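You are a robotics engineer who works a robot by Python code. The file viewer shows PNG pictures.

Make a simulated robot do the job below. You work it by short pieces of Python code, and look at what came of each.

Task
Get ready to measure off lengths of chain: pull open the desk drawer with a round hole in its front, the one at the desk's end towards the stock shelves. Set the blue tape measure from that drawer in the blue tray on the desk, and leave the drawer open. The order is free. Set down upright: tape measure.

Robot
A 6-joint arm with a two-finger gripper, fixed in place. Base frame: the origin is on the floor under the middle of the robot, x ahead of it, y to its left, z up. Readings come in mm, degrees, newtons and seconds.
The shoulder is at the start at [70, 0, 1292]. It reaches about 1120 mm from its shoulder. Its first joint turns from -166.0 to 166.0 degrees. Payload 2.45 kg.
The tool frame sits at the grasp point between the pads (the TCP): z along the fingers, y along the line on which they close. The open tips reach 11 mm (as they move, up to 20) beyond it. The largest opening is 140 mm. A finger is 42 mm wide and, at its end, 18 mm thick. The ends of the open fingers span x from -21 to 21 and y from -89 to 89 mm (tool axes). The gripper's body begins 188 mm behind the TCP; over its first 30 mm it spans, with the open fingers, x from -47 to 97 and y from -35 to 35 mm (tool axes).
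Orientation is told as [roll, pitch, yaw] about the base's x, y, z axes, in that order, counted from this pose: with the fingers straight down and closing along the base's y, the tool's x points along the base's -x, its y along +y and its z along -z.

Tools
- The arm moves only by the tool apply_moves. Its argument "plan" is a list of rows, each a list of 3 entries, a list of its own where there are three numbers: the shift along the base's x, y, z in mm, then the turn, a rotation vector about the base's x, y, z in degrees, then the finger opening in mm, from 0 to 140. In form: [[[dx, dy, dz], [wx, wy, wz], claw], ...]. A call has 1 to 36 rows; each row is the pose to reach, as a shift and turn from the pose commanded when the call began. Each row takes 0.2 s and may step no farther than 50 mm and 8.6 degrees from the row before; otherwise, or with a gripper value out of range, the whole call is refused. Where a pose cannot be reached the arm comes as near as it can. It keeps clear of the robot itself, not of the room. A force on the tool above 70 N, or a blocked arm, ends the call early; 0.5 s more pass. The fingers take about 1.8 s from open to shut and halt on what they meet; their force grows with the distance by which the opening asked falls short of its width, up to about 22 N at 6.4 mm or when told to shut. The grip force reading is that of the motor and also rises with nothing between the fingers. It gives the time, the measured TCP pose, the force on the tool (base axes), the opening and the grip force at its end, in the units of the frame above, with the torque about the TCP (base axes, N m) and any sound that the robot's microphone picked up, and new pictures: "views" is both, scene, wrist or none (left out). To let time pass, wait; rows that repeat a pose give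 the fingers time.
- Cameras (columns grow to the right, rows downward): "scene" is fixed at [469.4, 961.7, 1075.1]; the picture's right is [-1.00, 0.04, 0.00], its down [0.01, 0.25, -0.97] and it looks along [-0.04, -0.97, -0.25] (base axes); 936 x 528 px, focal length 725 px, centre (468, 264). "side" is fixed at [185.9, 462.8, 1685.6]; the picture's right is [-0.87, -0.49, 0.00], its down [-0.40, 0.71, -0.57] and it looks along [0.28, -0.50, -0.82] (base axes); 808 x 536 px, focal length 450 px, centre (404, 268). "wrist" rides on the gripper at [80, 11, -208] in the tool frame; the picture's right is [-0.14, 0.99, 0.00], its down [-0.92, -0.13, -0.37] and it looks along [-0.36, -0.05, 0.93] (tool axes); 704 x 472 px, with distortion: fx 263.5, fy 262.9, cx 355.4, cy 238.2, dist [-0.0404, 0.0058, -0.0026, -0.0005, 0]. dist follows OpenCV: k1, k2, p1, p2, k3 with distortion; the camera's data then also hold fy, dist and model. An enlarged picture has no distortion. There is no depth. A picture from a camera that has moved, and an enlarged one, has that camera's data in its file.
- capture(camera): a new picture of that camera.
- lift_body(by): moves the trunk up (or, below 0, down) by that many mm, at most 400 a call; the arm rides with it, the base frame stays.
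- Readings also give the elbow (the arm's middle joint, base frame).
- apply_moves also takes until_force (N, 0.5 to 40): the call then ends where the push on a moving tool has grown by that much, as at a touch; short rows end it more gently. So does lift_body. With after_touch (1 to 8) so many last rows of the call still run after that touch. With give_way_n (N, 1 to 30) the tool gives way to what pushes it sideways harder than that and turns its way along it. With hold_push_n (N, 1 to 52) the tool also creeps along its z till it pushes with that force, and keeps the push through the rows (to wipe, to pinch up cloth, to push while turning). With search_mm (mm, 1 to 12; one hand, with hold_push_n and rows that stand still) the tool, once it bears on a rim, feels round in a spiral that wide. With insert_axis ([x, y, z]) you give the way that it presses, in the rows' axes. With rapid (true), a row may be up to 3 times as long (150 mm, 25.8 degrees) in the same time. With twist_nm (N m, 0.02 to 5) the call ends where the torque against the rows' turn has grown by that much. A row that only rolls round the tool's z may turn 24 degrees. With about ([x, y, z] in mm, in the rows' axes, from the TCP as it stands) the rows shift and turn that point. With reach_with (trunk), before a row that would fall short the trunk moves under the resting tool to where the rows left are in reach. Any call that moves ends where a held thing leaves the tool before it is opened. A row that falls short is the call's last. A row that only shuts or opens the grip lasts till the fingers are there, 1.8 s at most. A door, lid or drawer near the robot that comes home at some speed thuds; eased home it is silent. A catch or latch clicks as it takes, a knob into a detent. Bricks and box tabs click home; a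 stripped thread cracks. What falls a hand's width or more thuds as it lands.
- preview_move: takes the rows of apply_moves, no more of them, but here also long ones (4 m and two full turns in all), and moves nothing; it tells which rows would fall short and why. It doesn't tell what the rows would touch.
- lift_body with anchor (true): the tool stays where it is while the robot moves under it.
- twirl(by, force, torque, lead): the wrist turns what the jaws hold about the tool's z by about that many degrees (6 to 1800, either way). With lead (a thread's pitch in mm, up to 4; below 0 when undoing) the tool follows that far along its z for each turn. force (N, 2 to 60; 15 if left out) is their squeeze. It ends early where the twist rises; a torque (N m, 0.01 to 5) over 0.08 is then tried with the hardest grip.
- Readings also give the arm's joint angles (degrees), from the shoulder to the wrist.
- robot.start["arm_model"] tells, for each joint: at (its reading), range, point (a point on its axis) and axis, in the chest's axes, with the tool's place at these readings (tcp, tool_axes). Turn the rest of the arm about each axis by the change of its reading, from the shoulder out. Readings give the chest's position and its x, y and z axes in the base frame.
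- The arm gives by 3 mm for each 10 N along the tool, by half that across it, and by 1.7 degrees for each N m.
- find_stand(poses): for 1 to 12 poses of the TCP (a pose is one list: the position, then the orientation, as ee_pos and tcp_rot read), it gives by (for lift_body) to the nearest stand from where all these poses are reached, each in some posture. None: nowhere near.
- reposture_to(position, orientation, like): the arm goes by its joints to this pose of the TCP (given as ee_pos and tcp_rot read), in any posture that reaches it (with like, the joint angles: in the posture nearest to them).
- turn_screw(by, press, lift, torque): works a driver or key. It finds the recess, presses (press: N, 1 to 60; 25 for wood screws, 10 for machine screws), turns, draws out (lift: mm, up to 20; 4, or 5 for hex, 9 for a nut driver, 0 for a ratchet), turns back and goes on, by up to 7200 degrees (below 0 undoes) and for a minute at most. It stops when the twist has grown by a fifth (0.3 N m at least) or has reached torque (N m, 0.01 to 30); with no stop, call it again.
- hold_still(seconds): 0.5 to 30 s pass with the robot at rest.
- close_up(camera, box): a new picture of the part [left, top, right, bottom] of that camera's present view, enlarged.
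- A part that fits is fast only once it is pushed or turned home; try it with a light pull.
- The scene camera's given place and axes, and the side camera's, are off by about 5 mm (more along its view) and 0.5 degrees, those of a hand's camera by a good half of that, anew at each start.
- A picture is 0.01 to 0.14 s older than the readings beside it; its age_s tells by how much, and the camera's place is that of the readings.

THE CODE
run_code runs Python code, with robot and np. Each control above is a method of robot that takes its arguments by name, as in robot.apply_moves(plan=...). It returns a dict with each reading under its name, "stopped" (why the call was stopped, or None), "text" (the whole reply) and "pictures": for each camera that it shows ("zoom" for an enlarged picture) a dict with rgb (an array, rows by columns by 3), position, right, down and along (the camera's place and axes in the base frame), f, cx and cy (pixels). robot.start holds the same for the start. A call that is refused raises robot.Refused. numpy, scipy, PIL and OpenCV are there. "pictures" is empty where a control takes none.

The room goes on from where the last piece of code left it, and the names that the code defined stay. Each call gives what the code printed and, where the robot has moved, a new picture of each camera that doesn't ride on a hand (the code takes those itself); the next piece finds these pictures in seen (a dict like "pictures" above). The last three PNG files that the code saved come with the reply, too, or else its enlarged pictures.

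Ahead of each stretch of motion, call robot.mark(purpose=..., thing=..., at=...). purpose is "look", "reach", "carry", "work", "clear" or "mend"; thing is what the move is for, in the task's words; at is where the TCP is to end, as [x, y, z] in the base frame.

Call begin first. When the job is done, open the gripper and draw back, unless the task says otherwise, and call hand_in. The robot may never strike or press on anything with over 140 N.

Request:
begin()

```text
The code runs in /workdir/runs/start0.
time: 0.0
ee_pos: [427.3, -133.3, 948.8]
tcp_rot: [0.0, 0.0, 0.1]
force: [0.7, -0.2, 0.1]
moment: [-0.02, 0.0, -0.02]
gripper_width: 140.0
finger_force: 0.0
joint angles: [20.4, 30.4, 0.0, 134.6, 0.0, 15.0, -20.4]
elbow: [298.2, -87.0, 1630.7]
trunk travel left (down, up): [-102.0, 128.0]
chest position: [40.7, 0.0, 1290.9]
chest axes: [[1.0, 0.0, 0.0], [0.0, 1.0, 0.0], [0.0, 0.0, 1.0]]
at 0 s; pictures: scene, side
```

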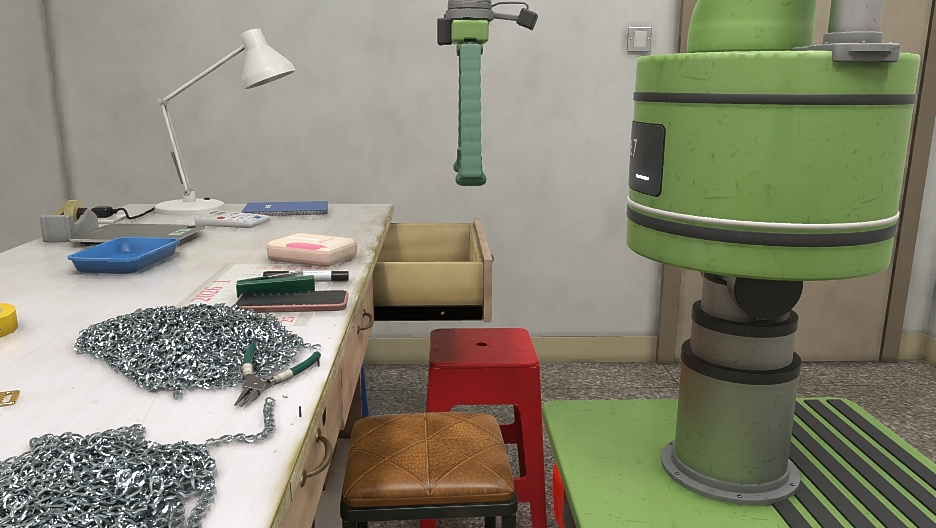

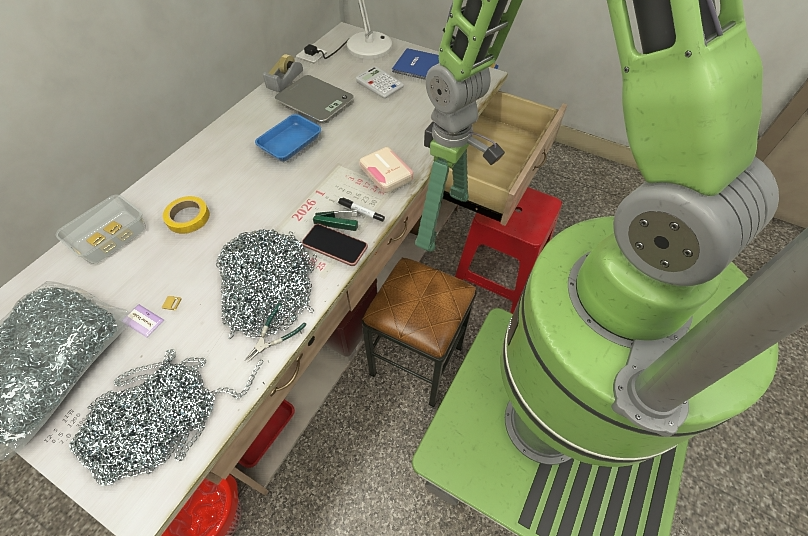

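```python
from PIL import Image
import json
print(robot.start.keys())
print(robot.start["arm_model"])
for k,v in robot.start["pictures"].items():
    print(k,{a:b for a,b in v.items() if a!='rgb'})
def sv(p,name):
    Image.fromarray(np.asarray(p['rgb']).astype(np.uint8)).save(name)
r=robot.close_up(camera="side",box=[190,280,390,500]); print(r['text']); z1=r['pictures']['zoom']; sv(z1,'z1.png')
r=robot.close_up(camera="scene",box=[250,330,410,528]); z2=r['pictures']['zoom']; sv(z2,'z2.png')
r=robot.capture(camera="wrist"); w0=r['pictures']['wrist']; sv(w0,'w0.png')
print({a:b for a,b in w0.items() if a!='rgb'})
print({a:b for a,b in z1.items() if a!='rgb'})
```

```text
dict_keys(['stopped', 'text', 'time', 'ee_pos', 'tcp_rot', 'force', 'moment', 'gripper_width', 'finger_force', 'joint angles', 'elbow', 'trunk travel left (down, up)', 'chest position', 'chest axes', 'pictures', 'arm_model'])
{'at': [20.4, 30.4, 0.0, 134.59, 0.01, 15.01, -20.41], 'range': [[-164.0, 164.0], [-84.0, 118.0], [0.0, 0.0], [2.0, 147.0], [-164.0, 164.0], [-115.0, 115.0], [-172.0, 172.0]], 'point': [[30.0, 0.0, -175.0], [30.0, 0.0, 0.0], [89.2, -22.0, 107.6], [259.7, -85.4, 338.5], [325.8, -110.0, 230.2], [389.2, -133.6, -22.0], [389.1, -133.6, -92.0]], 'axis': [[0.0, 0.0, -1.0], [0.3486, 0.9373, 0.0], [0.0, 0.0, 0.0], [0.3486, 0.9373, 0.0], [0.2427, -0.0903, -0.9659], [0.3487, 0.9372, 0.0], [-0.0001, 0.0001, -1.0]], 'slides': [False, False, False, False, False, False, False], 'tcp': [389.1, -133.5, -342.0], 'tool_axes': [[-1.0, -0.0001, 0.0001], [-0.0001, 1.0, 0.0001], [-0.0001, 0.0001, -1.0]]}
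scene {'position': array([ 469.4,  961.7, 1075.1]), 'right': array([-0.9992,  0.0398,  0.    ]), 'down': array([ 0.0099,  0.2488, -0.9685]), 'along': array([-0.0385, -0.9677, -0.249 ]), 'f': 725.3, 'cx': 468.0, 'cy': 264.0, 'age_s': 0.136}
wrist {'position': array([ 349.4, -122.5, 1157.5]), 'right': array([ 1.380e-01,  9.904e-01, -8.000e-04]), 'down': array([ 0.9206, -0.128 ,  0.3688]), 'along': array([ 0.3652, -0.0517, -0.9295]), 'f': 263.5, 'cx': 355.4, 'cy': 238.2, 'fy': 262.9, 'dist': array([-0.0404,  0.0058, -0.0026, -0.0005,  0.    ]), 'model': 'radial', 'age_s': 0.109}
side {'position': array([ 185.9,  462.8, 1685.6]), 'right': array([-0.8693, -0.4943,  0.    ]), 'down': array([-0.4044,  0.7113, -0.5749]), 'along': array([ 0.2841, -0.4997, -0.8182]), 'f': 450.2, 'cx': 404.0, 'cy': 268.0, 'age_s': 0.109}
2.44 times; it has an f, cx and cy of its own
{'position': array([ 349.4, -122.5, 1157.5]), 'right': array([ 1.380e-01,  9.904e-01, -8.000e-04]), 'down': array([ 0.9206, -0.128 ,  0.3688]), 'along': array([ 0.3652, -0.0517, -0.9295]), 'f': 263.5, 'cx': 355.4, 'cy': 238.2, 'fy': 262.9, 'dist': array([-0.0404,  0.0058, -0.0026, -0.0005,  0.    ]), 'model': 'radial', 'age_s': 0.109}
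{'position': array([ 185.9,  462.8, 1685.6]), 'right': array([-0.8693, -0.4943,  0.    ]), 'down': array([-0.4044,  0.7113, -0.5749]), 'along': array([ 0.2841, -0.4997, -0.8182]), 'f': 1096.9, 'cx': 681.7, 'cy': -29.2, 'age_s': 0.109}
at 0 s; pictures: z1.png, z2.png, w0.png
```

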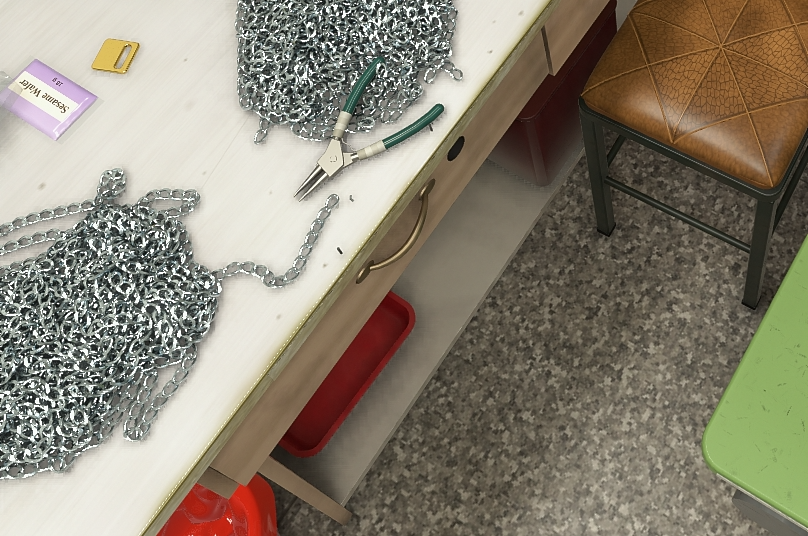

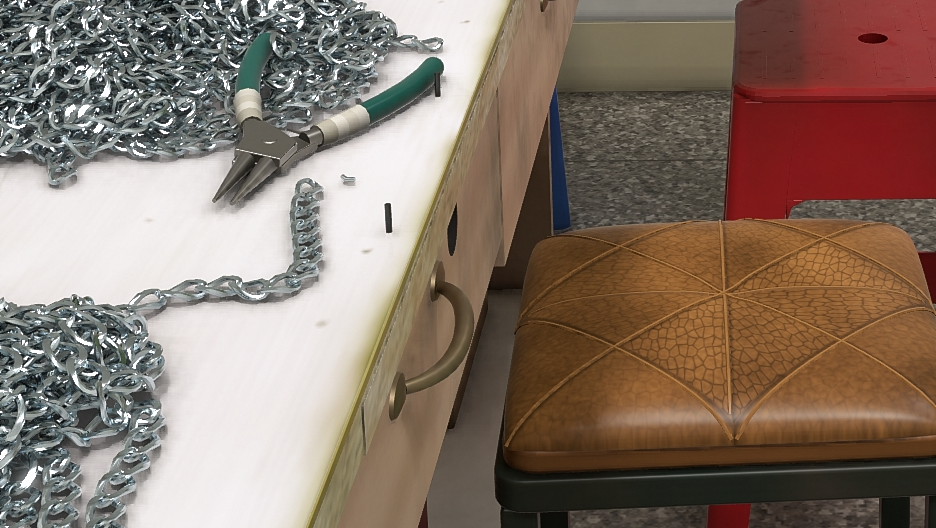

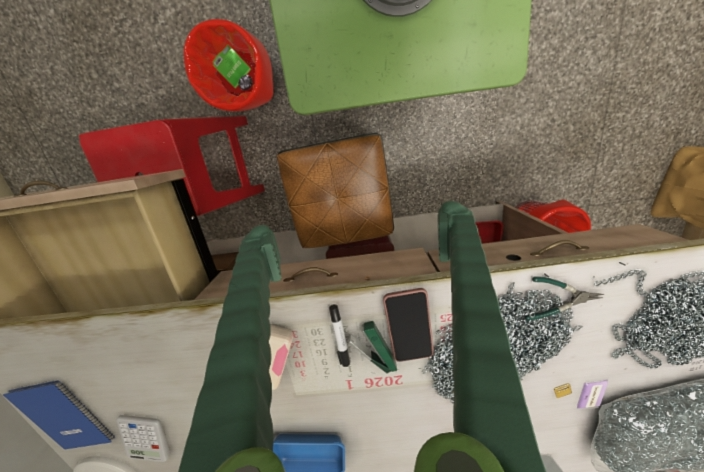

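```python
import cv2
def ray(p,u,v):
    if 'dist' in p and p.get('dist') is not None:
        K=np.array([[p['f'],0,p['cx']],[0,p.get('fy',p['f']),p['cy']],[0,0,1]])
        x,y=cv2.undistortPoints(np.array([[[u,v]]],float),K,np.array(p['dist'],float))[0,0]
    else:
        x=(u-p['cx'])/p['f']; y=(v-p['cy'])/p['f']
    d=np.array(p['along'])+x*np.array(p['right'])+y*np.array(p['down'])
    return np.array(p['position'],float), d/np.linalg.norm(d)
def tri(*obs):
    A=np.zeros((3,3));b=np.zeros(3);rs=[]
    for p,u,v in obs:
        o,d=ray(p,u,v); M=np.eye(3)-np.outer(d,d); A+=M; b+=M@o; rs.append((o,M))
    X=np.linalg.solve(A,b)
    return X.round(1),[round(float(np.linalg.norm(M@(X-o))),1) for o,M in rs]
def onpl(p,u,v,ax,val):
    o,d=ray(p,u,v); t=(val-o[ax])/d[ax]; return (o+t*d).round(1)
def proj(p,X):
    d=np.array(X,float)-p['position']; x=d@p['right']/(d@p['along']); y=d@p['down']/(d@p['along'])
    if p.get('dist') is not None:
        K=np.array([[p['f'],0,p['cx']],[0,p.get('fy',p['f']),p['cy']],[0,0,1]])
        return cv2.projectPoints(np.array([[x,y,1.]]),np.zeros(3),np.zeros(3),K,np.array(p['dist'],float))[0].ravel()
    return np.array([p['cx']+p['f']*x,p['cy']+p['f']*y])
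a=robot.close_up(camera="side",box=[250,340,340,400])['pictures']['zoom']; sv(a,'a.png')
b=robot.close_up(camera="scene",box=[260,400,400,500])['pictures']['zoom']; sv(b,'b.png')
c=robot.close_up(camera="wrist",box=[490,215,610,295])['pictures']['zoom']; sv(c,'c.png')
for p in (a,b,c): print({k:v for k,v in p.items() if k!='rgb'}, p['rgb'].shape)
```

```text
{'position': array([ 185.9,  462.8, 1685.6]), 'right': array([-0.8693, -0.4943,  0.    ]), 'down': array([-0.4044,  0.7113, -0.5749]), 'along': array([ 0.2841, -0.4997, -0.8182]), 'f': 4021.8, 'cx': 1377.7, 'cy': -643.2, 'age_s': 0.109} (536, 808, 3)
{'position': array([ 469.4,  961.7, 1075.1]), 'right': array([-0.9992,  0.0398,  0.    ]), 'down': array([ 0.0099,  0.2488, -0.9685]), 'along': array([-0.0385, -0.9677, -0.249 ]), 'f': 3829.8, 'cx': 1196.6, 'cy': -718.1, 'age_s': 0.136} (528, 936, 3)
{'position': array([ 349.4, -122.5, 1157.5]), 'right': array([ 1.380e-01,  9.904e-01, -8.000e-04]), 'down': array([ 0.9206, -0.128 ,  0.3688]), 'along': array([ 0.3652, -0.0517, -0.9295]), 'f': 1439.3, 'cx': -743.4, 'cy': 136.9, 'age_s': 0.109} (474, 704, 3)
at 0 s; pictures: a.png, b.png, c.png
```

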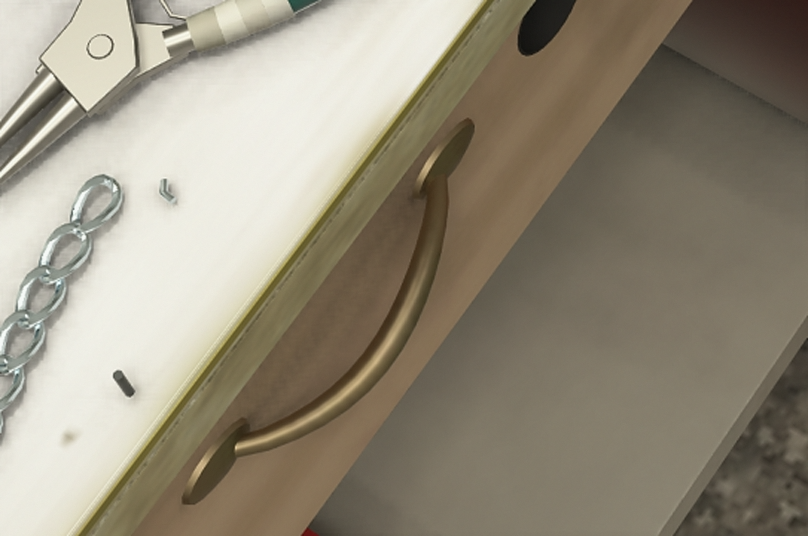

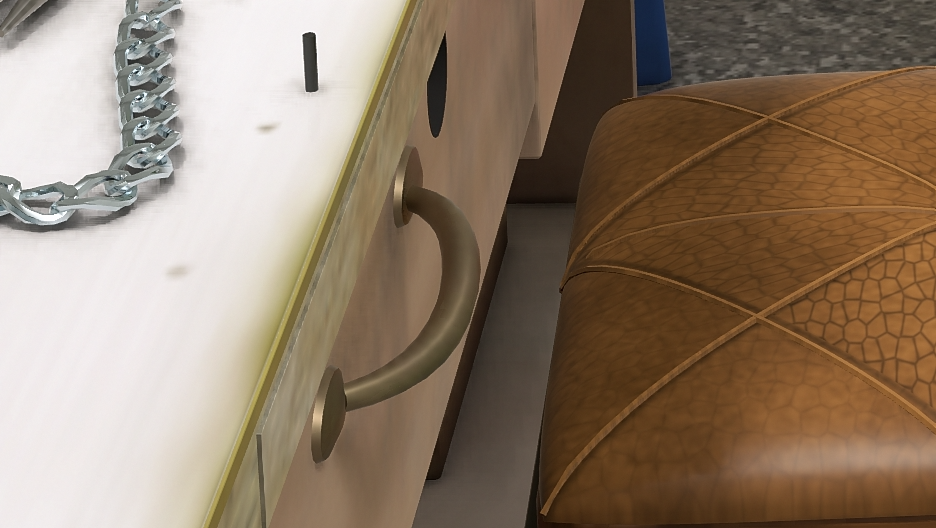

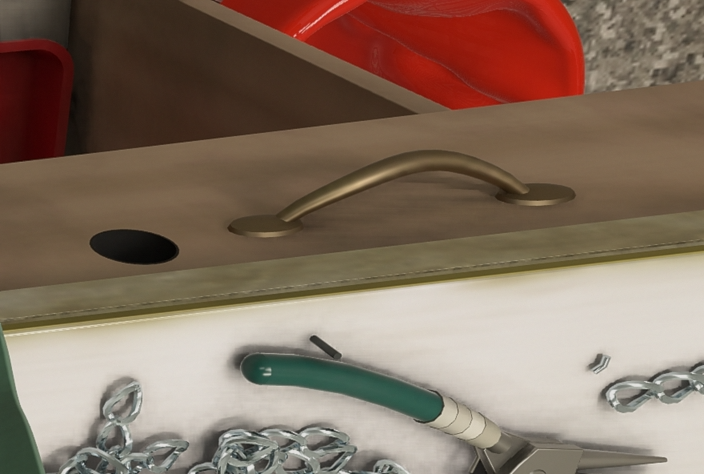

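```python
S=robot.start['pictures']['scene']; D=robot.start['pictures']['side']
print('r1',tri((a,447,158),(b,411,186),(c,266,224)), tri((a,447,158),(b,411,186)),tri((a,447,158),(c,266,224)),tri((b,411,186),(c,266,224)))
print('r2',tri((a,217,463),(b,332,414),(c,536,193)),tri((a,217,463),(b,332,414)),tri((a,217,463),(c,536,193)),tri((b,332,414),(c,536,193)))
print('apex',tri((a,385,350),(b,457,305),(c,412,163)))
print('peg',tri((a,129,392),(b,311,91)))
r=robot.close_up(camera="side",box=[420,70,590,240]); e=r['pictures']['zoom']; sv(e,'e.png')
r=robot.close_up(camera="scene",box=[340,190,540,340]); f=r['pictures']['zoom']; sv(f,'f.png')
r=robot.close_up(camera="wrist",box=[400,150,704,350]); g=r['pictures']['zoom']; sv(g,'g.png')
```

```text
r1 (array([614.7, 204.7, 686. ]), [5.1, 7.8, 3.4]) (array([614.8, 201.6, 681.8]), [6.1, 6.1]) (array([616.1, 203.5, 691.8]), [1.0, 1.0]) (array([612.9, 207. , 684.7]), [5.3, 5.3])
r2 (array([615. , 299.1, 686.5]), [4.3, 7.4, 3.3]) (array([614.3, 297.9, 684.2]), [5.8, 5.8]) (array([617.5, 298.3, 689.8]), [0.6, 0.6]) (array([613.2, 300.2, 685.6]), [5.3, 5.3])
apex (array([597.6, 254.5, 684.6]), [4.2, 7.4, 3.7])
peg (array([612.5, 306.3, 755.9]), [5.7, 5.7])
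at 0 s; pictures: e.png, f.png, g.png
```

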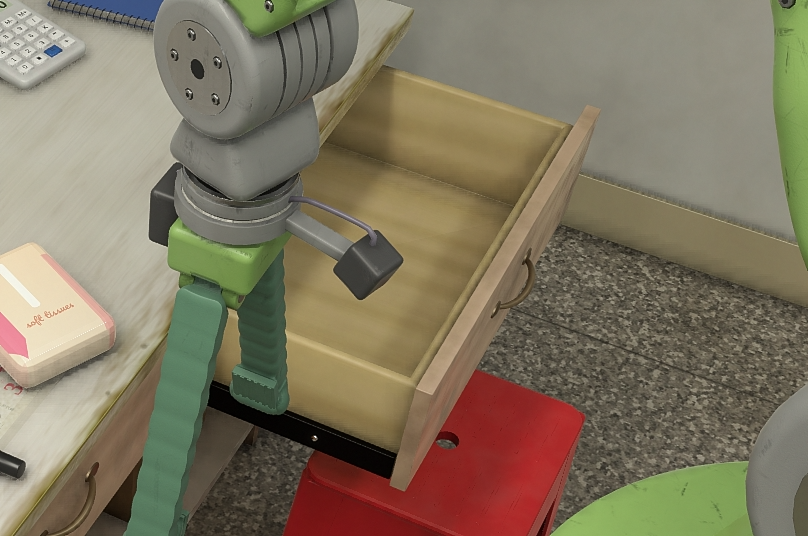

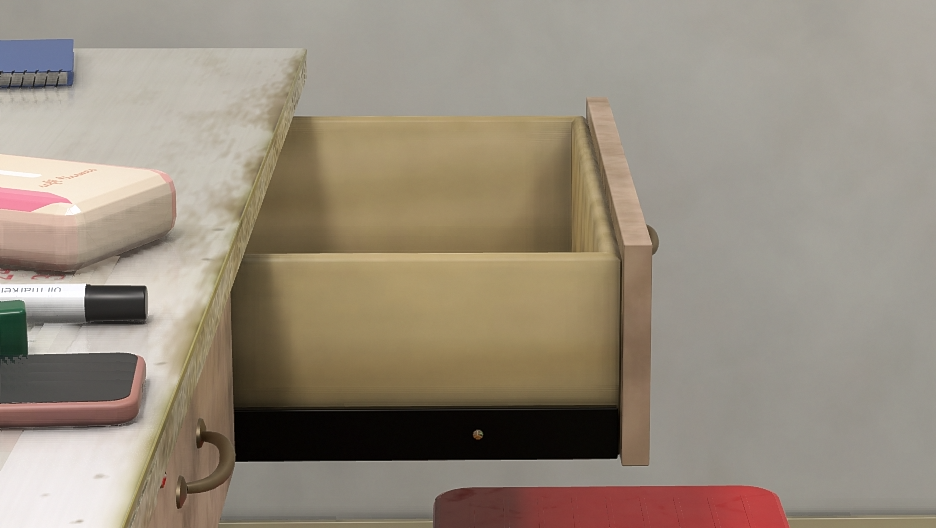

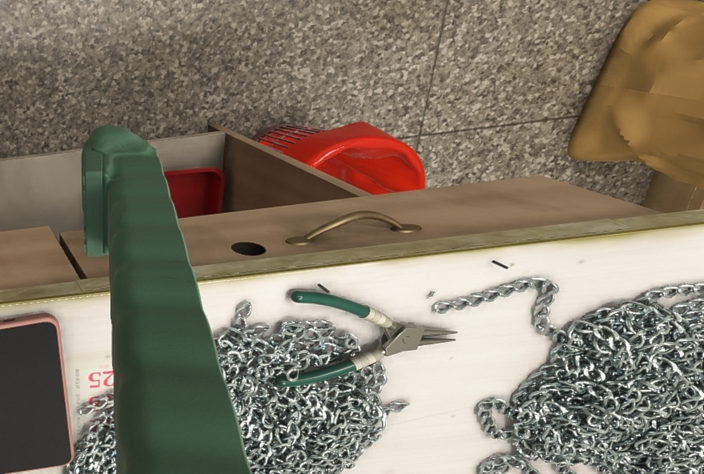

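```python
h=robot.close_up(camera="side",box=[390,160,510,260])['pictures']['zoom']; sv(h,'h.png')
i_=robot.close_up(camera="scene",box=[400,110,560,200])['pictures']['zoom']; sv(i_,'i.png')
j=robot.close_up(camera="wrist",box=[220,170,500,330])['pictures']['zoom']; sv(j,'j.png')
for p in (h,i_,j):
    print([proj(p,[427.3+dx,-133.3+dy,948.8-11]).round(0).tolist() for dy in (70,89,-70,-89) for dx in (-21,21)])
```

```text
[[334.0, 493.0], [239.0, 451.0], [311.0, 527.0], [215.0, 484.0], [487.0, 260.0], [397.0, 224.0], [506.0, 231.0], [417.0, 195.0]]
[[490.0, 396.0], [316.0, 396.0], [494.0, 406.0], [318.0, 407.0], [459.0, 327.0], [306.0, 328.0], [455.0, 319.0], [304.0, 320.0]]
[[535.0, 100.0], [538.0, 212.0], [591.0, 92.0], [591.0, 206.0], [135.0, 154.0], [164.0, 260.0], [83.0, 161.0], [114.0, 266.0]]
at 0 s; pictures: h.png, i.png, j.png
```

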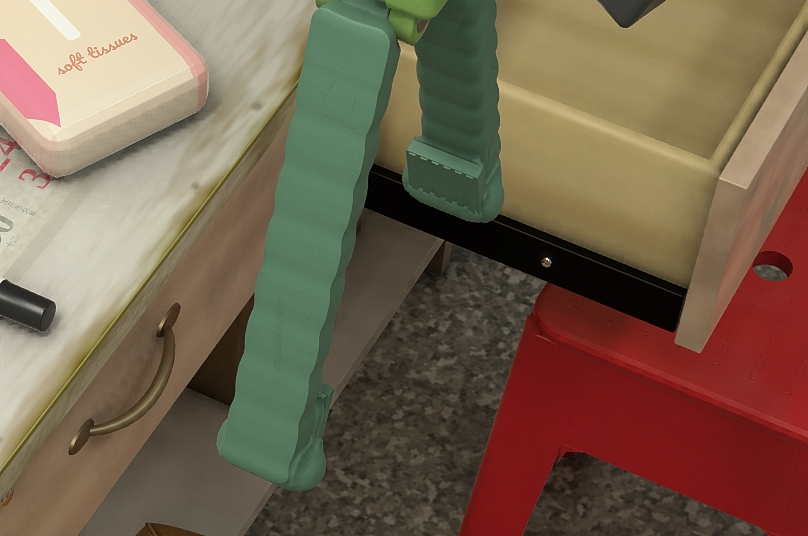

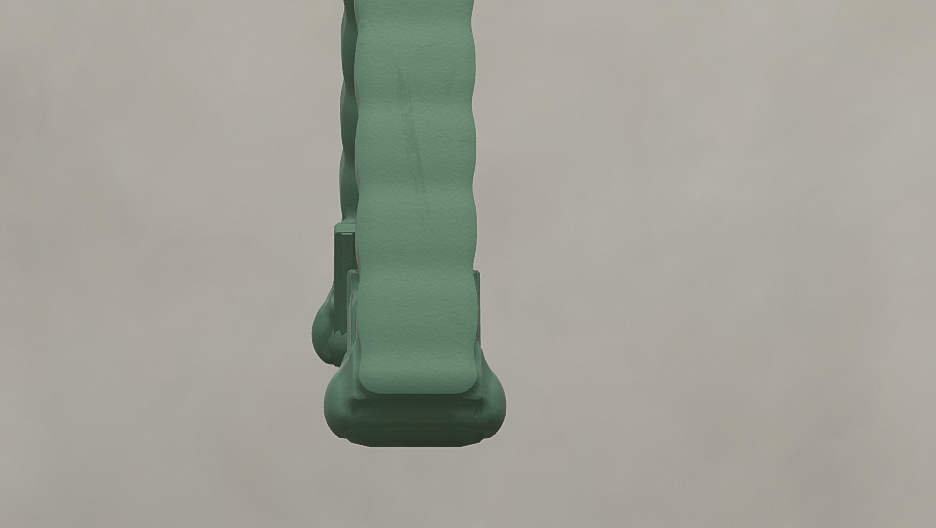

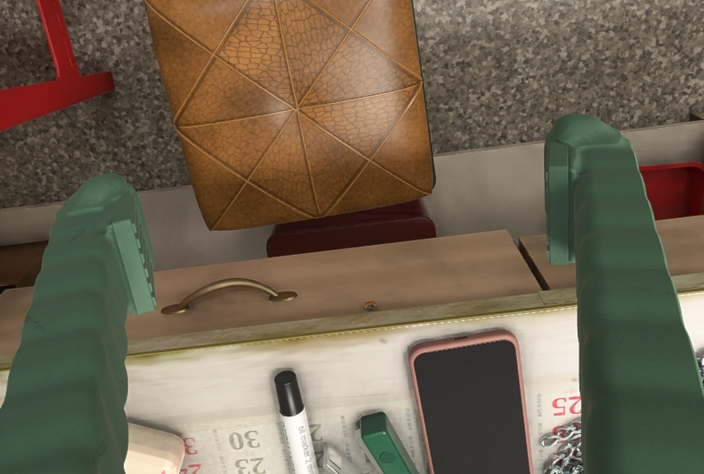

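```python
k=robot.close_up(camera="side",box=[235,100,435,270])['pictures']['zoom']; sv(k,'k.png')
l=robot.close_up(camera="scene",box=[50,190,370,330])['pictures']['zoom']; sv(l,'l.png')
m=robot.close_up(camera="wrist",box=[250,255,480,470])['pictures']['zoom']; sv(m,'m.png')
```

```text
at 0 s; pictures: k.png, l.png, m.png
```

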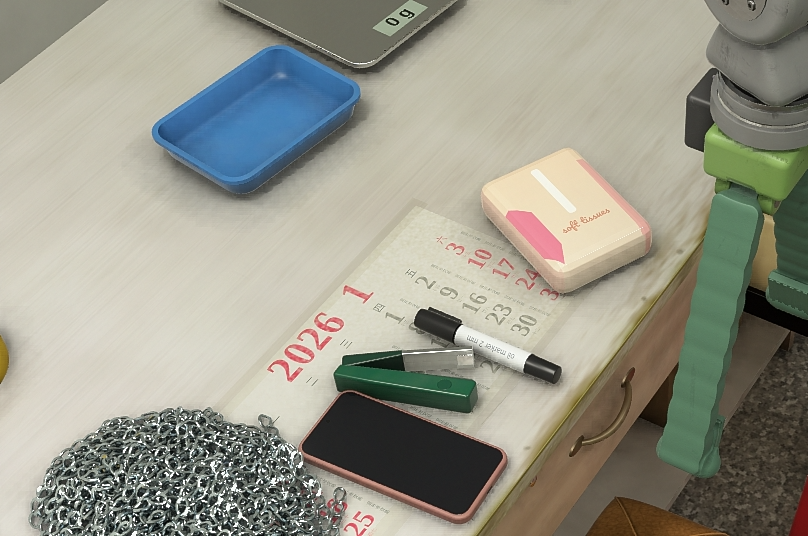

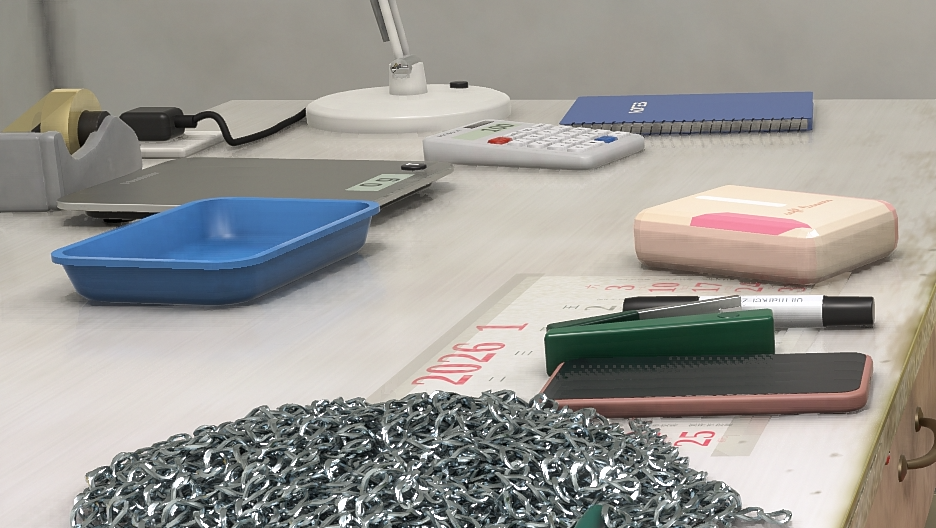

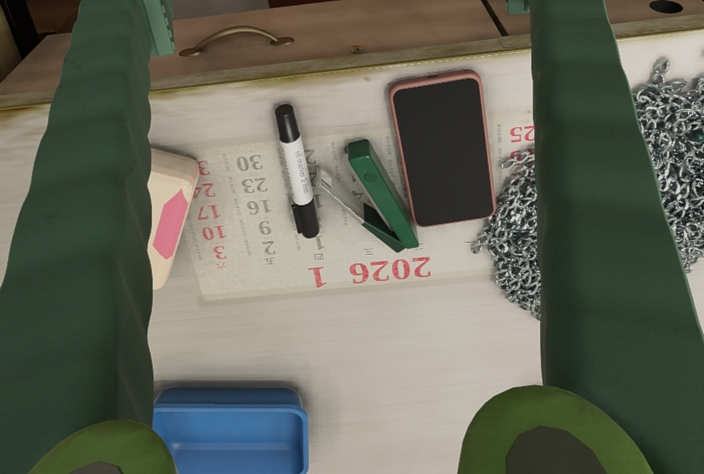

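```python
from scipy.optimize import least_squares
from scipy.spatial.transform import Rotation as Rot
def cam_of(p):
    if np.allclose(p['position'],S['position'],atol=.5): return 0
    if np.allclose(p['position'],D['position'],atol=.5): return 1
    return 2
def corr(p,x):
    ci=cam_of(p); t=x[6*ci:6*ci+3]; w=x[6*ci+3:6*ci+6]
    B=np.array([p['right'],p['down'],p['along']]).T
    U,_,Vt=np.linalg.svd(B); B=U@Vt
    B2=B@Rot.from_rotvec(np.radians(w)).as_matrix()
    q=dict(p); q['position']=np.array(p['position'])+B@t; q['right'],q['down'],q['along']=B2.T
    return q
pts={
'r1':[(a,447,158),(b,411,186),(c,266,224)],
'r2':[(a,217,463),(b,332,414),(c,536,193)],
'pegb':[(a,129,392),(b,311,91),(g,493,262)],
'pegt':[(a,118,376),(b,309,34),(g,507,267)],
'm1':[(h,169,320),(f,201,432),(j,175,308)],
'm2':[(h,81,437),(f,182,491),(j,283,296)],
'screw':[(h,546,262),(f,477,434),(w0,193,217)],
'stool':[(z1,721,48),(b,757,318),(j,297,108)],
'dcorner':[(e,413,9),(f,306,48)],
'f1':[(h,746,189),(f,651,246)],
'f2':[(e,600,108),(f,608,98)],
'f3':[(h,700,352),(f,649,465)],
'pivot':[(a,100,46),(z2,270,143),(g,411,339)],
'calcblue':[(e,53,51),(l,607,139)],
'markerend':[(k,557,374),(l,873,312),(m,284,106)],
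}
known=[(i_,415,446,[427.3,-133.3+77,937.8]),(i_,312,333,[448.3,-133.3-79,946.5]),(i_,324,407,[448.3,-133.3+79,946.5]),(i_,506,407,[406.3,-133.3+79,946.5])]
def BA(pts,known):
    names=list(pts); X0=np.concatenate([tri(*pts[n])[0] for n in names])
    def res(v):
        x=v[:18]; r=[]
        for ci,sc in enumerate((1,1,.6)):
            r+=list(x[6*ci:6*ci+3]/(np.array([3.5,3.5,6])*sc)); r+=list(x[6*ci+3:6*ci+6]/(.35*sc))
        for n_,nm in enumerate(names):
            X=v[18+3*n_:21+3*n_]
            for p,u,vv in pts[nm]:
                r+=list((proj(corr(p,x),X)-[u,vv])/max(1.0,p['f']*0.0006))
        for p,u,vv,X in known: r+=list((proj(corr(p,x),X)-[u,vv])/max(1.5,p['f']*0.0012))
        return np.array(r)
    s=least_squares(res,np.concatenate([np.zeros(18),X0]))
    return s.x[:18],{nm:s.x[18+3*n_:21+3*n_].round(1) for n_,nm in enumerate(names)},s
cx_,P,s=BA(pts,known)
print(cx_.reshape(3,6).round(2)); print(s.cost); print(np.round(s.fun,1))
for n in P: print(n,P[n])
C=lambda p: corr(p,cx_)
def T(*obs): return tri(*[(C(p),u,v) for p,u,v in obs])
def PL(p,u,v,ax,val): return onpl(C(p),u,v,ax,val)
```

```text
[[-17.34   2.29 -28.97   0.56   1.23  -4.05]
 [ 16.82  10.86  26.51  -0.69  -0.41   0.37]
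 [ -0.66 -16.25  20.49  -0.1    0.31  -0.6 ]]
925.3935420277878
[ -5.    0.7  -4.8   1.6   3.5 -11.6   4.8   3.1   4.4  -2.   -1.2   1.1
  -0.3  -7.7   5.7  -0.5   1.5  -2.8   3.2   0.3  -5.9  -2.1   0.6  -2.9
   4.5   0.9  -5.9  -1.8   0.8  -2.5  -0.2  -1.2   1.3   1.4   0.7   1.8
  -0.8  -1.9   2.8   2.5   0.9   3.7   1.1  -1.   -4.4  -2.3   1.   -5.
   2.1  -1.   -5.1  -2.1   1.6  -5.1   2.4   0.9  -4.6  -1.8   1.9  -5.1
 -16.8  -3.1  19.7   5.5  -5.5  16.5  -1.1  -0.9   1.3   0.8  -0.8  -0.8
   1.2   0.6  -0.5  -0.5   0.7   0.4   3.3   3.2  -4.7  -2.1  -3.1   3.3
   2.3  -1.7  -3.9   2.3   1.4   1.1  -1.4  -1.   -1.    0.2   1.6   0.8
  -0.5   1.4   0.3   0.8   1.3   0.9   2.1   0.7  -0.4   2.9]
r1 [601.8 205.4 670.3]
r2 [602.5 299.3 668.8]
pegb [603.3 307.3 741. ]
pegt [603.2 307.1 752.3]
m1 [ 596.7 -291.1  662.1]
m2 [ 597.5 -200.4  660.8]
screw [ 447.9 -471.1  611.5]
stool [ 522.1 -200.3  409.3]
dcorner [ 579.1 -972.5  752.2]
f1 [ 348.7 -459.8  734.5]
f2 [ 347.1 -921.8  738.1]
f3 [ 344.7 -456.7  603.2]
pivot [661.7 246.5 749.7]
calcblue [ 891.6 -729.9  740.2]
markerend [ 612.7 -195.6  753.5]
at 0 s; pictures: none, as the robot has not moved
```

```python
pts['stool']=[(z1,721,48),(b,768,118),(j,297,108)]
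cx_,P,s=BA(pts,known)
print(cx_.reshape(3,6).round(2)); print(s.cost); print(np.round(s.fun,1))
for n in P: print(n,P[n])
zh=(P['r1'][2]+P['r2'][2])/2
print('bow from side', [PL(a,u,v,2,zh).tolist() for u,v in [(438,185),(432,240),(412,300),(385,350),(345,393),(295,426),(245,443)]])
print('bow from scene', [PL(b,u,v,2,zh).tolist() for u,v in [(415,198),(448,220),(461,265),(457,305),(437,348),(400,377),(352,395)]])
print('bow from wrist', [PL(c,u,v,2,zh).tolist() for u,v in [(285,215),(330,193),(375,172),(412,162),(450,160),(490,172),(522,187)]])
zt=P['pegb'][2]
print('desk edge',[PL(a,u,v,2,zt).tolist() for u,v in [(497,0),(300,258),(88,536)]],[PL(c,u,v,2,zt).tolist() for u,v in [(10,322),(350,282),(700,241)]])
xf=P['r1'][0]+3
print('front bottom',[PL(g,u,v,0,xf).tolist() for u,v in [(60,232),(552,176)]], PL(z1,246,484,0,xf))
print('lip bottom',[PL(c,u,v,0,607).tolist() for u,v in [(10,290),(350,252),(700,211)]])
print('tray rim', T((k,278,45),(l,215,198)),T((k,360,90),(l,379,205)),T((k,236,187),(l,235,266)),T((k,153,133),(l,52,256)))
```

```text
[[-16.41  -2.69 -38.13   0.26   1.2   -4.25]
 [ 10.67  19.52  35.45  -0.24  -0.12   0.49]
 [ -3.46 -15.24  29.05  -0.16   0.51  -0.68]]
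1599.0170658425043
[ -4.7  -0.8  -6.4   0.7   3.4 -12.1   3.    5.6   5.9  -0.7  -0.3   1.4
  -1.6  -7.3   8.1  -0.7   2.4  -3.2   3.2   1.3  -7.3  -3.4   0.4  -3.7
   4.1   2.7  -7.3  -3.5   0.2  -3.3   0.3  -1.2   1.    1.5   1.    1.8
  -0.2  -2.2   2.5   2.9   1.4   3.8  -0.3   0.9  -5.   -3.8  -0.8  -5.9
   1.2   0.4  -5.8  -3.5   0.3  -6.    2.3   2.6  -6.1  -2.8  -0.7  -6.6
 -16.  -18.7  28.9  13.    1.7  21.6  -0.8  -0.7   1.    0.6   0.    0.
  -0.   -0.   -0.1  -0.1   0.1   0.1   4.6   4.5  -6.6  -3.   -3.7   2.8
   3.3  -1.1  -3.8   3.    1.2   0.9  -1.2  -0.9  -1.6   0.8   1.8   0.5
  -1.1   1.4   0.    1.1   1.4   0.7   2.    1.   -0.8   3.3]
r1 [603.5 202.  666.4]
r2 [604.3 295.8 664.5]
pegb [604.8 303.3 737.1]
pegt [604.8 303.1 748.5]
m1 [ 597.7 -292.1  659.5]
m2 [ 598.7 -202.1  657.9]
screw [ 448.7 -474.5  607.2]
stool [ 513.5 -186.8  480.1]
dcorner [ 581.5 -990.6  743.8]
f1 [ 348.8 -461.1  732. ]
f2 [ 346.8 -933.9  731.5]
f3 [ 344.8 -460.5  599. ]
pivot [663.6 242.8 745.9]
calcblue [ 897.8 -746.   731.2]
markerend [ 613.5 -196.8  751. ]
bow from side [[603.6, 209.2, 665.4], [595.8, 222.2, 665.4], [590.5, 237.8, 665.4], [588.4, 251.8, 665.4], [590.3, 265.8, 665.4], [596.0, 278.8, 665.4], [604.2, 288.3, 665.4]]
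bow from scene [[597.7, 209.0, 665.4], [589.0, 218.3, 665.4], [583.3, 237.9, 665.4], [581.7, 254.9, 665.4], [583.3, 272.8, 665.4], [589.0, 284.8, 665.4], [597.5, 292.6, 665.4]]
bow from wrist [[602.7, 208.9, 665.4], [596.0, 223.3, 665.4], [589.7, 237.7, 665.4], [587.5, 249.9, 665.4], [588.3, 262.9, 665.4], [594.8, 277.5, 665.4], [602.1, 289.8, 665.4]]
desk edge [[589.4, 180.5, 737.1], [590.1, 258.1, 737.1], [590.8, 335.3, 737.1]] [[589.0, 78.0, 737.1], [588.0, 179.5, 737.1], [587.0, 281.7, 737.1]]
front bottom [[606.5, 6.2, 592.5], [606.5, 495.4, 592.2]] [606.5 486.7 601.1]
lip bottom [[607.0, 102.7, 688.4], [607.0, 216.3, 688.0], [607.0, 332.2, 686.3]]
tray rim (array([1097. , -455.3,  732.5]), [4.0, 4.0]) (array([ 976.5, -430. ,  740.3]), [2.4, 2.4]) (array([1002.8, -261.9,  736.6]), [0.0, 0.0]) (array([1125.3, -289.1,  729.6]), [2.7, 2.7])
at 0 s; pictures: none, as the robot has not moved
```

```python
pts['stool']=[(z1,721,48),(z2,725,293),(j,297,108)]
cx_,P,s=BA(pts,known)
print(cx_.reshape(3,6).round(2)); print(s.cost); print(np.round(s.fun,1))
for n in P: print(n,P[n])
zh=(P['r1'][2]+P['r2'][2])/2
print('bow from side', [PL(a,u,v,2,zh).tolist() for u,v in [(438,185),(432,240),(412,300),(385,350),(345,393),(295,426),(245,443)]])
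print('bow from scene', [PL(b,u,v,2,zh).tolist() for u,v in [(415,198),(448,220),(461,265),(457,305),(437,348),(400,377),(352,395)]])
print('bow from wrist', [PL(c,u,v,2,zh).tolist() for u,v in [(285,215),(330,193),(375,172),(412,162),(450,160),(490,172),(522,187)]])
zt=P['pegb'][2]
print('desk edge',[PL(a,u,v,2,zt).tolist() for u,v in [(497,0),(300,258),(88,536)]],[PL(c,u,v,2,zt).tolist() for u,v in [(10,322),(350,282),(700,241)]])
xf=P['r1'][0]+3
print('front bottom',[PL(g,u,v,0,xf).tolist() for u,v in [(60,232),(552,176)]], PL(z1,246,484,0,xf))
print('lip bottom',[PL(c,u,v,0,600).tolist() for u,v in [(10,290),(350,252),(700,211)]])
print('tray rim', T((k,278,45),(l,215,198)),T((k,360,90),(l,379,205)),T((k,236,187),(l,235,266)),T((k,153,133),(l,52,256)))
```

```text
[[-2.830e+00 -3.290e+00 -7.570e+00  3.400e-01  1.000e-02  8.000e-02]
 [-2.600e-01  3.910e+00  1.087e+01 -2.000e-01  7.000e-02  1.800e-01]
 [-1.210e+00 -1.090e+00 -1.110e+00  1.400e-01  9.000e-02 -2.200e-01]]
20.16017958762667
[-0.8 -0.9 -1.3  1.   0.   0.2 -0.1  1.1  1.8 -0.6  0.2  0.5 -0.6 -0.5
 -0.3  0.6  0.4 -1.  -0.   0.4 -0.2 -0.3 -0.1 -0.1  0.8 -0.3 -0.4  0.2
  0.2  0.   0.1 -0.7 -0.3  0.2  0.4 -0.9  0.2 -0.9  0.2  0.7  0.8  0.3
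 -0.4 -0.3  0.  -0.   0.  -0.5  0.  -0.5 -0.4 -0.1  0.3 -0.8 -0.3 -0.4
  0.6  0.3  0.3  0.3 -0.3 -0.9  0.9  0.4  0.3  0.6  0.1  0.1 -0.1 -0.1
  0.   0.  -0.1 -0.   0.8  0.7 -1.  -0.4 -0.  -0.   0.1  0.  -0.9  1.8
  0.  -1.4 -1.7 -0.1 -0.3 -0.2  0.3  0.1  0.2  1.5  0.4 -0.  -0.6  1.5
 -0.1 -0.6  0.4  0.3  0.8  0.4 -0.9  0.1]
r1 [612.5 205.5 689.3]
r2 [612.9 299.2 689.3]
pegb [611.2 307.6 761.1]
pegt [610.7 307.6 772.3]
m1 [ 611.6 -301.9  672. ]
m2 [ 611.8 -207.9  672.5]
screw [ 467.3 -504.4  603. ]
stool [ 498.8 -190.2  472.7]
dcorner [  597.  -1017.    755.9]
f1 [ 363.6 -500.9  719.9]
f2 [  362.3 -1000.9   717.6]
f3 [ 363.7 -501.5  582.9]
pivot [668.5 245.9 771.7]
calcblue [ 897.7 -724.7  773.8]
markerend [ 624.  -201.3  767.8]
bow from side [[610.1, 212.6, 689.3], [602.2, 225.5, 689.3], [596.7, 241.2, 689.3], [594.6, 255.3, 689.3], [596.4, 269.3, 689.3], [602.1, 282.4, 689.3], [610.3, 292.1, 689.3]]
bow from scene [[610.6, 211.5, 689.3], [602.0, 221.7, 689.3], [596.4, 241.4, 689.3], [594.8, 258.0, 689.3], [596.3, 275.0, 689.3], [601.9, 285.8, 689.3], [610.1, 292.2, 689.3]]
bow from wrist [[609.8, 211.8, 689.3], [603.1, 226.6, 689.3], [596.9, 241.2, 689.3], [594.7, 253.6, 689.3], [595.7, 266.7, 689.3], [602.3, 281.5, 689.3], [609.8, 293.7, 689.3]]
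desk edge [[596.3, 183.8, 761.1], [596.7, 261.9, 761.1], [597.1, 339.4, 761.1]] [[595.8, 80.1, 761.1], [595.6, 183.2, 761.1], [595.5, 286.9, 761.1]]
front bottom [[615.5, 8.0, 606.8], [615.5, 500.9, 615.4]] [615.5 491.2 614.7]
lip bottom [[600.0, 92.8, 735.0], [600.0, 201.0, 736.1], [600.0, 310.4, 736.1]]
tray rim (array([1078. , -419.7,  791.8]), [0.4, 0.4]) (array([ 967.6, -404.8,  789.5]), [0.1, 0.1]) (array([ 990. , -237.5,  788.7]), [2.4, 2.4]) (array([1102. , -256. ,  791.6]), [2.0, 2.0])
at 0 s; pictures: none, as the robot has not moved
```

```python
R0=np.diag([-1.,1,-1])
def Rrpy(r,p,y): return Rot.from_euler('xyz',[r,p,y],degrees=True).as_matrix()@R0
def rpy(R): return Rot.from_matrix(R@R0.T).as_euler('xyz',degrees=True)
def Rz(d): return Rot.from_euler('z',d,degrees=True).as_matrix()
def Ry(d): return Rot.from_euler('y',d,degrees=True).as_matrix()
def Rx(d): return Rot.from_euler('x',d,degrees=True).as_matrix()
def Rh(tilt,yaw=0,side=-90): return Rz(yaw)@Ry(-(90-tilt))@Rz(side)@R0
cur_p=np.array(robot.start['ee_pos'],float); cur_R=Rrpy(*robot.start['tcp_rot']); cur_g=140
def row(p,R,g): return [(np.array(p)-cur_p).round(2).tolist(), np.degrees(Rot.from_matrix(R@cur_R.T).as_rotvec()).round(3).tolist(), float(g)]
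H=np.array([594.7,252.4,689.3])
for side in (-90,90):
  for tilt,yaw in [(0,0),(10,0),(15,0),(20,0),(25,0),(30,0),(40,0),(10,-15),(20,-10),(20,-15)]:
    R=Rh(tilt,yaw,side); G=H-R[:,2]*6
    plan=[row(G-R[:,2]*70,R,40),row(G,R,40)]+[row(G-[d,0,0],R,8) for d in (100,150,200,230,260,300)]
    try:
        r=robot.preview_move(plan=plan); print(side,tilt,yaw,r['text'][:600])
    except Exception as ex: print(side,tilt,yaw,ex)
print(r.keys())
```

```text
-90 0 0 would fall short: row 1, 2, 3, 4, 5, 6, 7, 8 (row 1: the arm would meet the robot's body; short by 219.0 mm and 55.0 degrees; no clear posture reaches the last pose from here; with reach_with the robot looks for a place from which the rows are in reach)
-90 10 0 would fall short: row 1, 2, 3, 4, 5, 6, 7, 8 (row 1: joint 4 at its end (1 is at the shoulder); short by 188.0 mm and 46.0 degrees; no clear posture reaches the last pose from here; with reach_with the robot looks for a place from which the rows are in reach)
-90 15 0 would fall short: row 1, 2, 3, 4, 5, 6, 7, 8 (row 1: joint 4 at its end (1 is at the shoulder); short by 196.0 mm and 47.0 degrees; no clear posture reaches the last pose from here; with reach_with the robot looks for a place from which the rows are in reach)
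-90 20 0 would fall short: row 1, 2, 3, 4, 5, 6, 7, 8 (row 1: joint 3, 4 at its end (1 is at the shoulder); short by 201.0 mm and 48.0 degrees; no clear posture reaches the last pose from here; with reach_with the robot looks for a place from which the rows are in reach)
-90 25 0 would fall short: row 1, 2, 3, 4, 5, 6, 7, 8 (row 1: joint 3, 4 at its end (1 is at the shoulder); short by 210.0 mm and 49.0 degrees; no clear posture reaches the last pose from here; it does with the tool turned by [0.0, 30.0, 0.0] degrees about the base axes; with reach_with the robot looks for a place from which the rows are in reach)
-90 30 0 would fall short: row 1, 2, 3, 4, 5, 6, 7, 8 (row 1: joint 3, 4 at its end (1 is at the shoulder); short by 211.0 mm and 48.0 degrees; no clear posture reaches the last pose from here; it does with the tool turned by [0.0, 30.0, 0.0] degrees about the base axes; with reach_with the robot looks for a place from which the rows are in reach)
-90 40 0 would fall short: row 1, 2, 3, 4, 5, 6, 7, 8 (row 1: joint 4 at its end (1 is at the shoulder); short by 218.0 mm and 49.0 degrees; no clear posture reaches the last pose from here; it does with the tool turned by [0.0, 15.0, 0.0] degrees about the base axes; with reach_with the robot looks for a place from which the rows are in reach)
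-90 10 -15 would fall short: row 1, 2, 3, 4, 5, 6, 7, 8 (row 1: joint 3 at its end (1 is at the shoulder); short by 360.0 mm and 93.0 degrees; no clear posture reaches the last pose from here; with reach_with the robot looks for a place from which the rows are in reach)
-90 20 -10 would fall short: row 1, 2, 3, 4, 5, 6, 7, 8 (row 1: joint 3 at its end (1 is at the shoulder); short by 325.0 mm and 80.0 degrees; no clear posture reaches the last pose from here; with reach_with the robot looks for a place from which the rows are in reach)
-90 20 -15 would fall short: row 1, 2, 3, 4, 5, 6, 7, 8 (row 1: joint 3 at its end (1 is at the shoulder); short by 342.0 mm and 86.0 degrees; no clear posture reaches the last pose from here; with reach_with the robot looks for a place from which the rows are in reach)
90 0 0 would fall short: row 1, 5, 6, 7, 8 (row 1: the arm can't take that pose from this posture; short by 446.0 mm and 112.0 degrees; no clear posture reaches the last pose from here; with reach_with the robot looks for a place from which the rows are in reach)
90 10 0 would fall short: row 1, 5, 6, 7, 8 (row 1: the arm can't take that pose from this posture; short by 431.0 mm and 105.0 degrees; no clear posture reaches the last pose from here; with reach_with the robot looks for a place from which the rows are in reach)
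90 15 0 would fall short: row 1, 5, 6, 7, 8 (row 1: the arm can't take that pose from this posture; short by 425.0 mm and 103.0 degrees; no clear posture reaches the last pose from here; with reach_with the robot looks for a place from which the rows are in reach)
90 20 0 would fall short: row 1, 5, 6, 7, 8 (row 1: the arm can't take that pose from this posture; short by 422.0 mm and 100.0 degrees; no clear posture reaches the last pose from here; with reach_with the robot looks for a place from which the rows are in reach)
90 25 0 would fall short: row 1, 6, 7, 8 (row 1: the arm can't take that pose from this posture; short by 419.0 mm and 97.0 degrees; no clear posture reaches the last pose from here; it does with the tool turned by [0.0, 30.0, 0.0] degrees about the base axes; with reach_with the robot looks for a place from which the rows are in reach)
90 30 0 would fall short: row 1, 6, 7, 8 (row 1: the arm can't take that pose from this posture; short by 415.0 mm and 95.0 degrees; no clear posture reaches the last pose from here; it does with the tool turned by [-11.0, 21.0, -18.0] degrees about the base axes; with reach_with the robot looks for a place from which the rows are in reach)
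90 40 0 would fall short: row 7, 8 (row 7: the arm would meet the robot's body; short by 9.0 mm and 0.0 degrees; no clear posture reaches the last pose from here; it does with the tool turned by [0.0, 15.0, 0.0] degrees about the base axes; with reach_with the robot looks for a place from which the rows are in reach)
90 10 -15 would fall short: row 1, 5, 6, 7, 8 (row 1: the arm can't take that pose from this posture; short by 443.0 mm and 96.0 degrees; no clear posture reaches the last pose from here; with reach_with the robot looks for a place from which the rows are in reach)
90 20 -10 would fall short: row 1, 5, 6, 7, 8 (row 1: the arm can't take that pose from this posture; short by 428.0 mm and 93.0 degrees; no clear posture reaches the last pose from here; with reach_with the robot looks for a place from which the rows are in reach)
90 20 -15 would fall short: row 6, 7, 8 (row 6: the arm would meet the robot's body; short by 32.0 mm and 0.0 degrees; no clear posture reaches the last pose from here; with reach_with the robot looks for a place from which the rows are in reach)
dict_keys(['stopped', 'text', 'would fall short', 'pictures'])
at 0 s; pictures: scene, side
```

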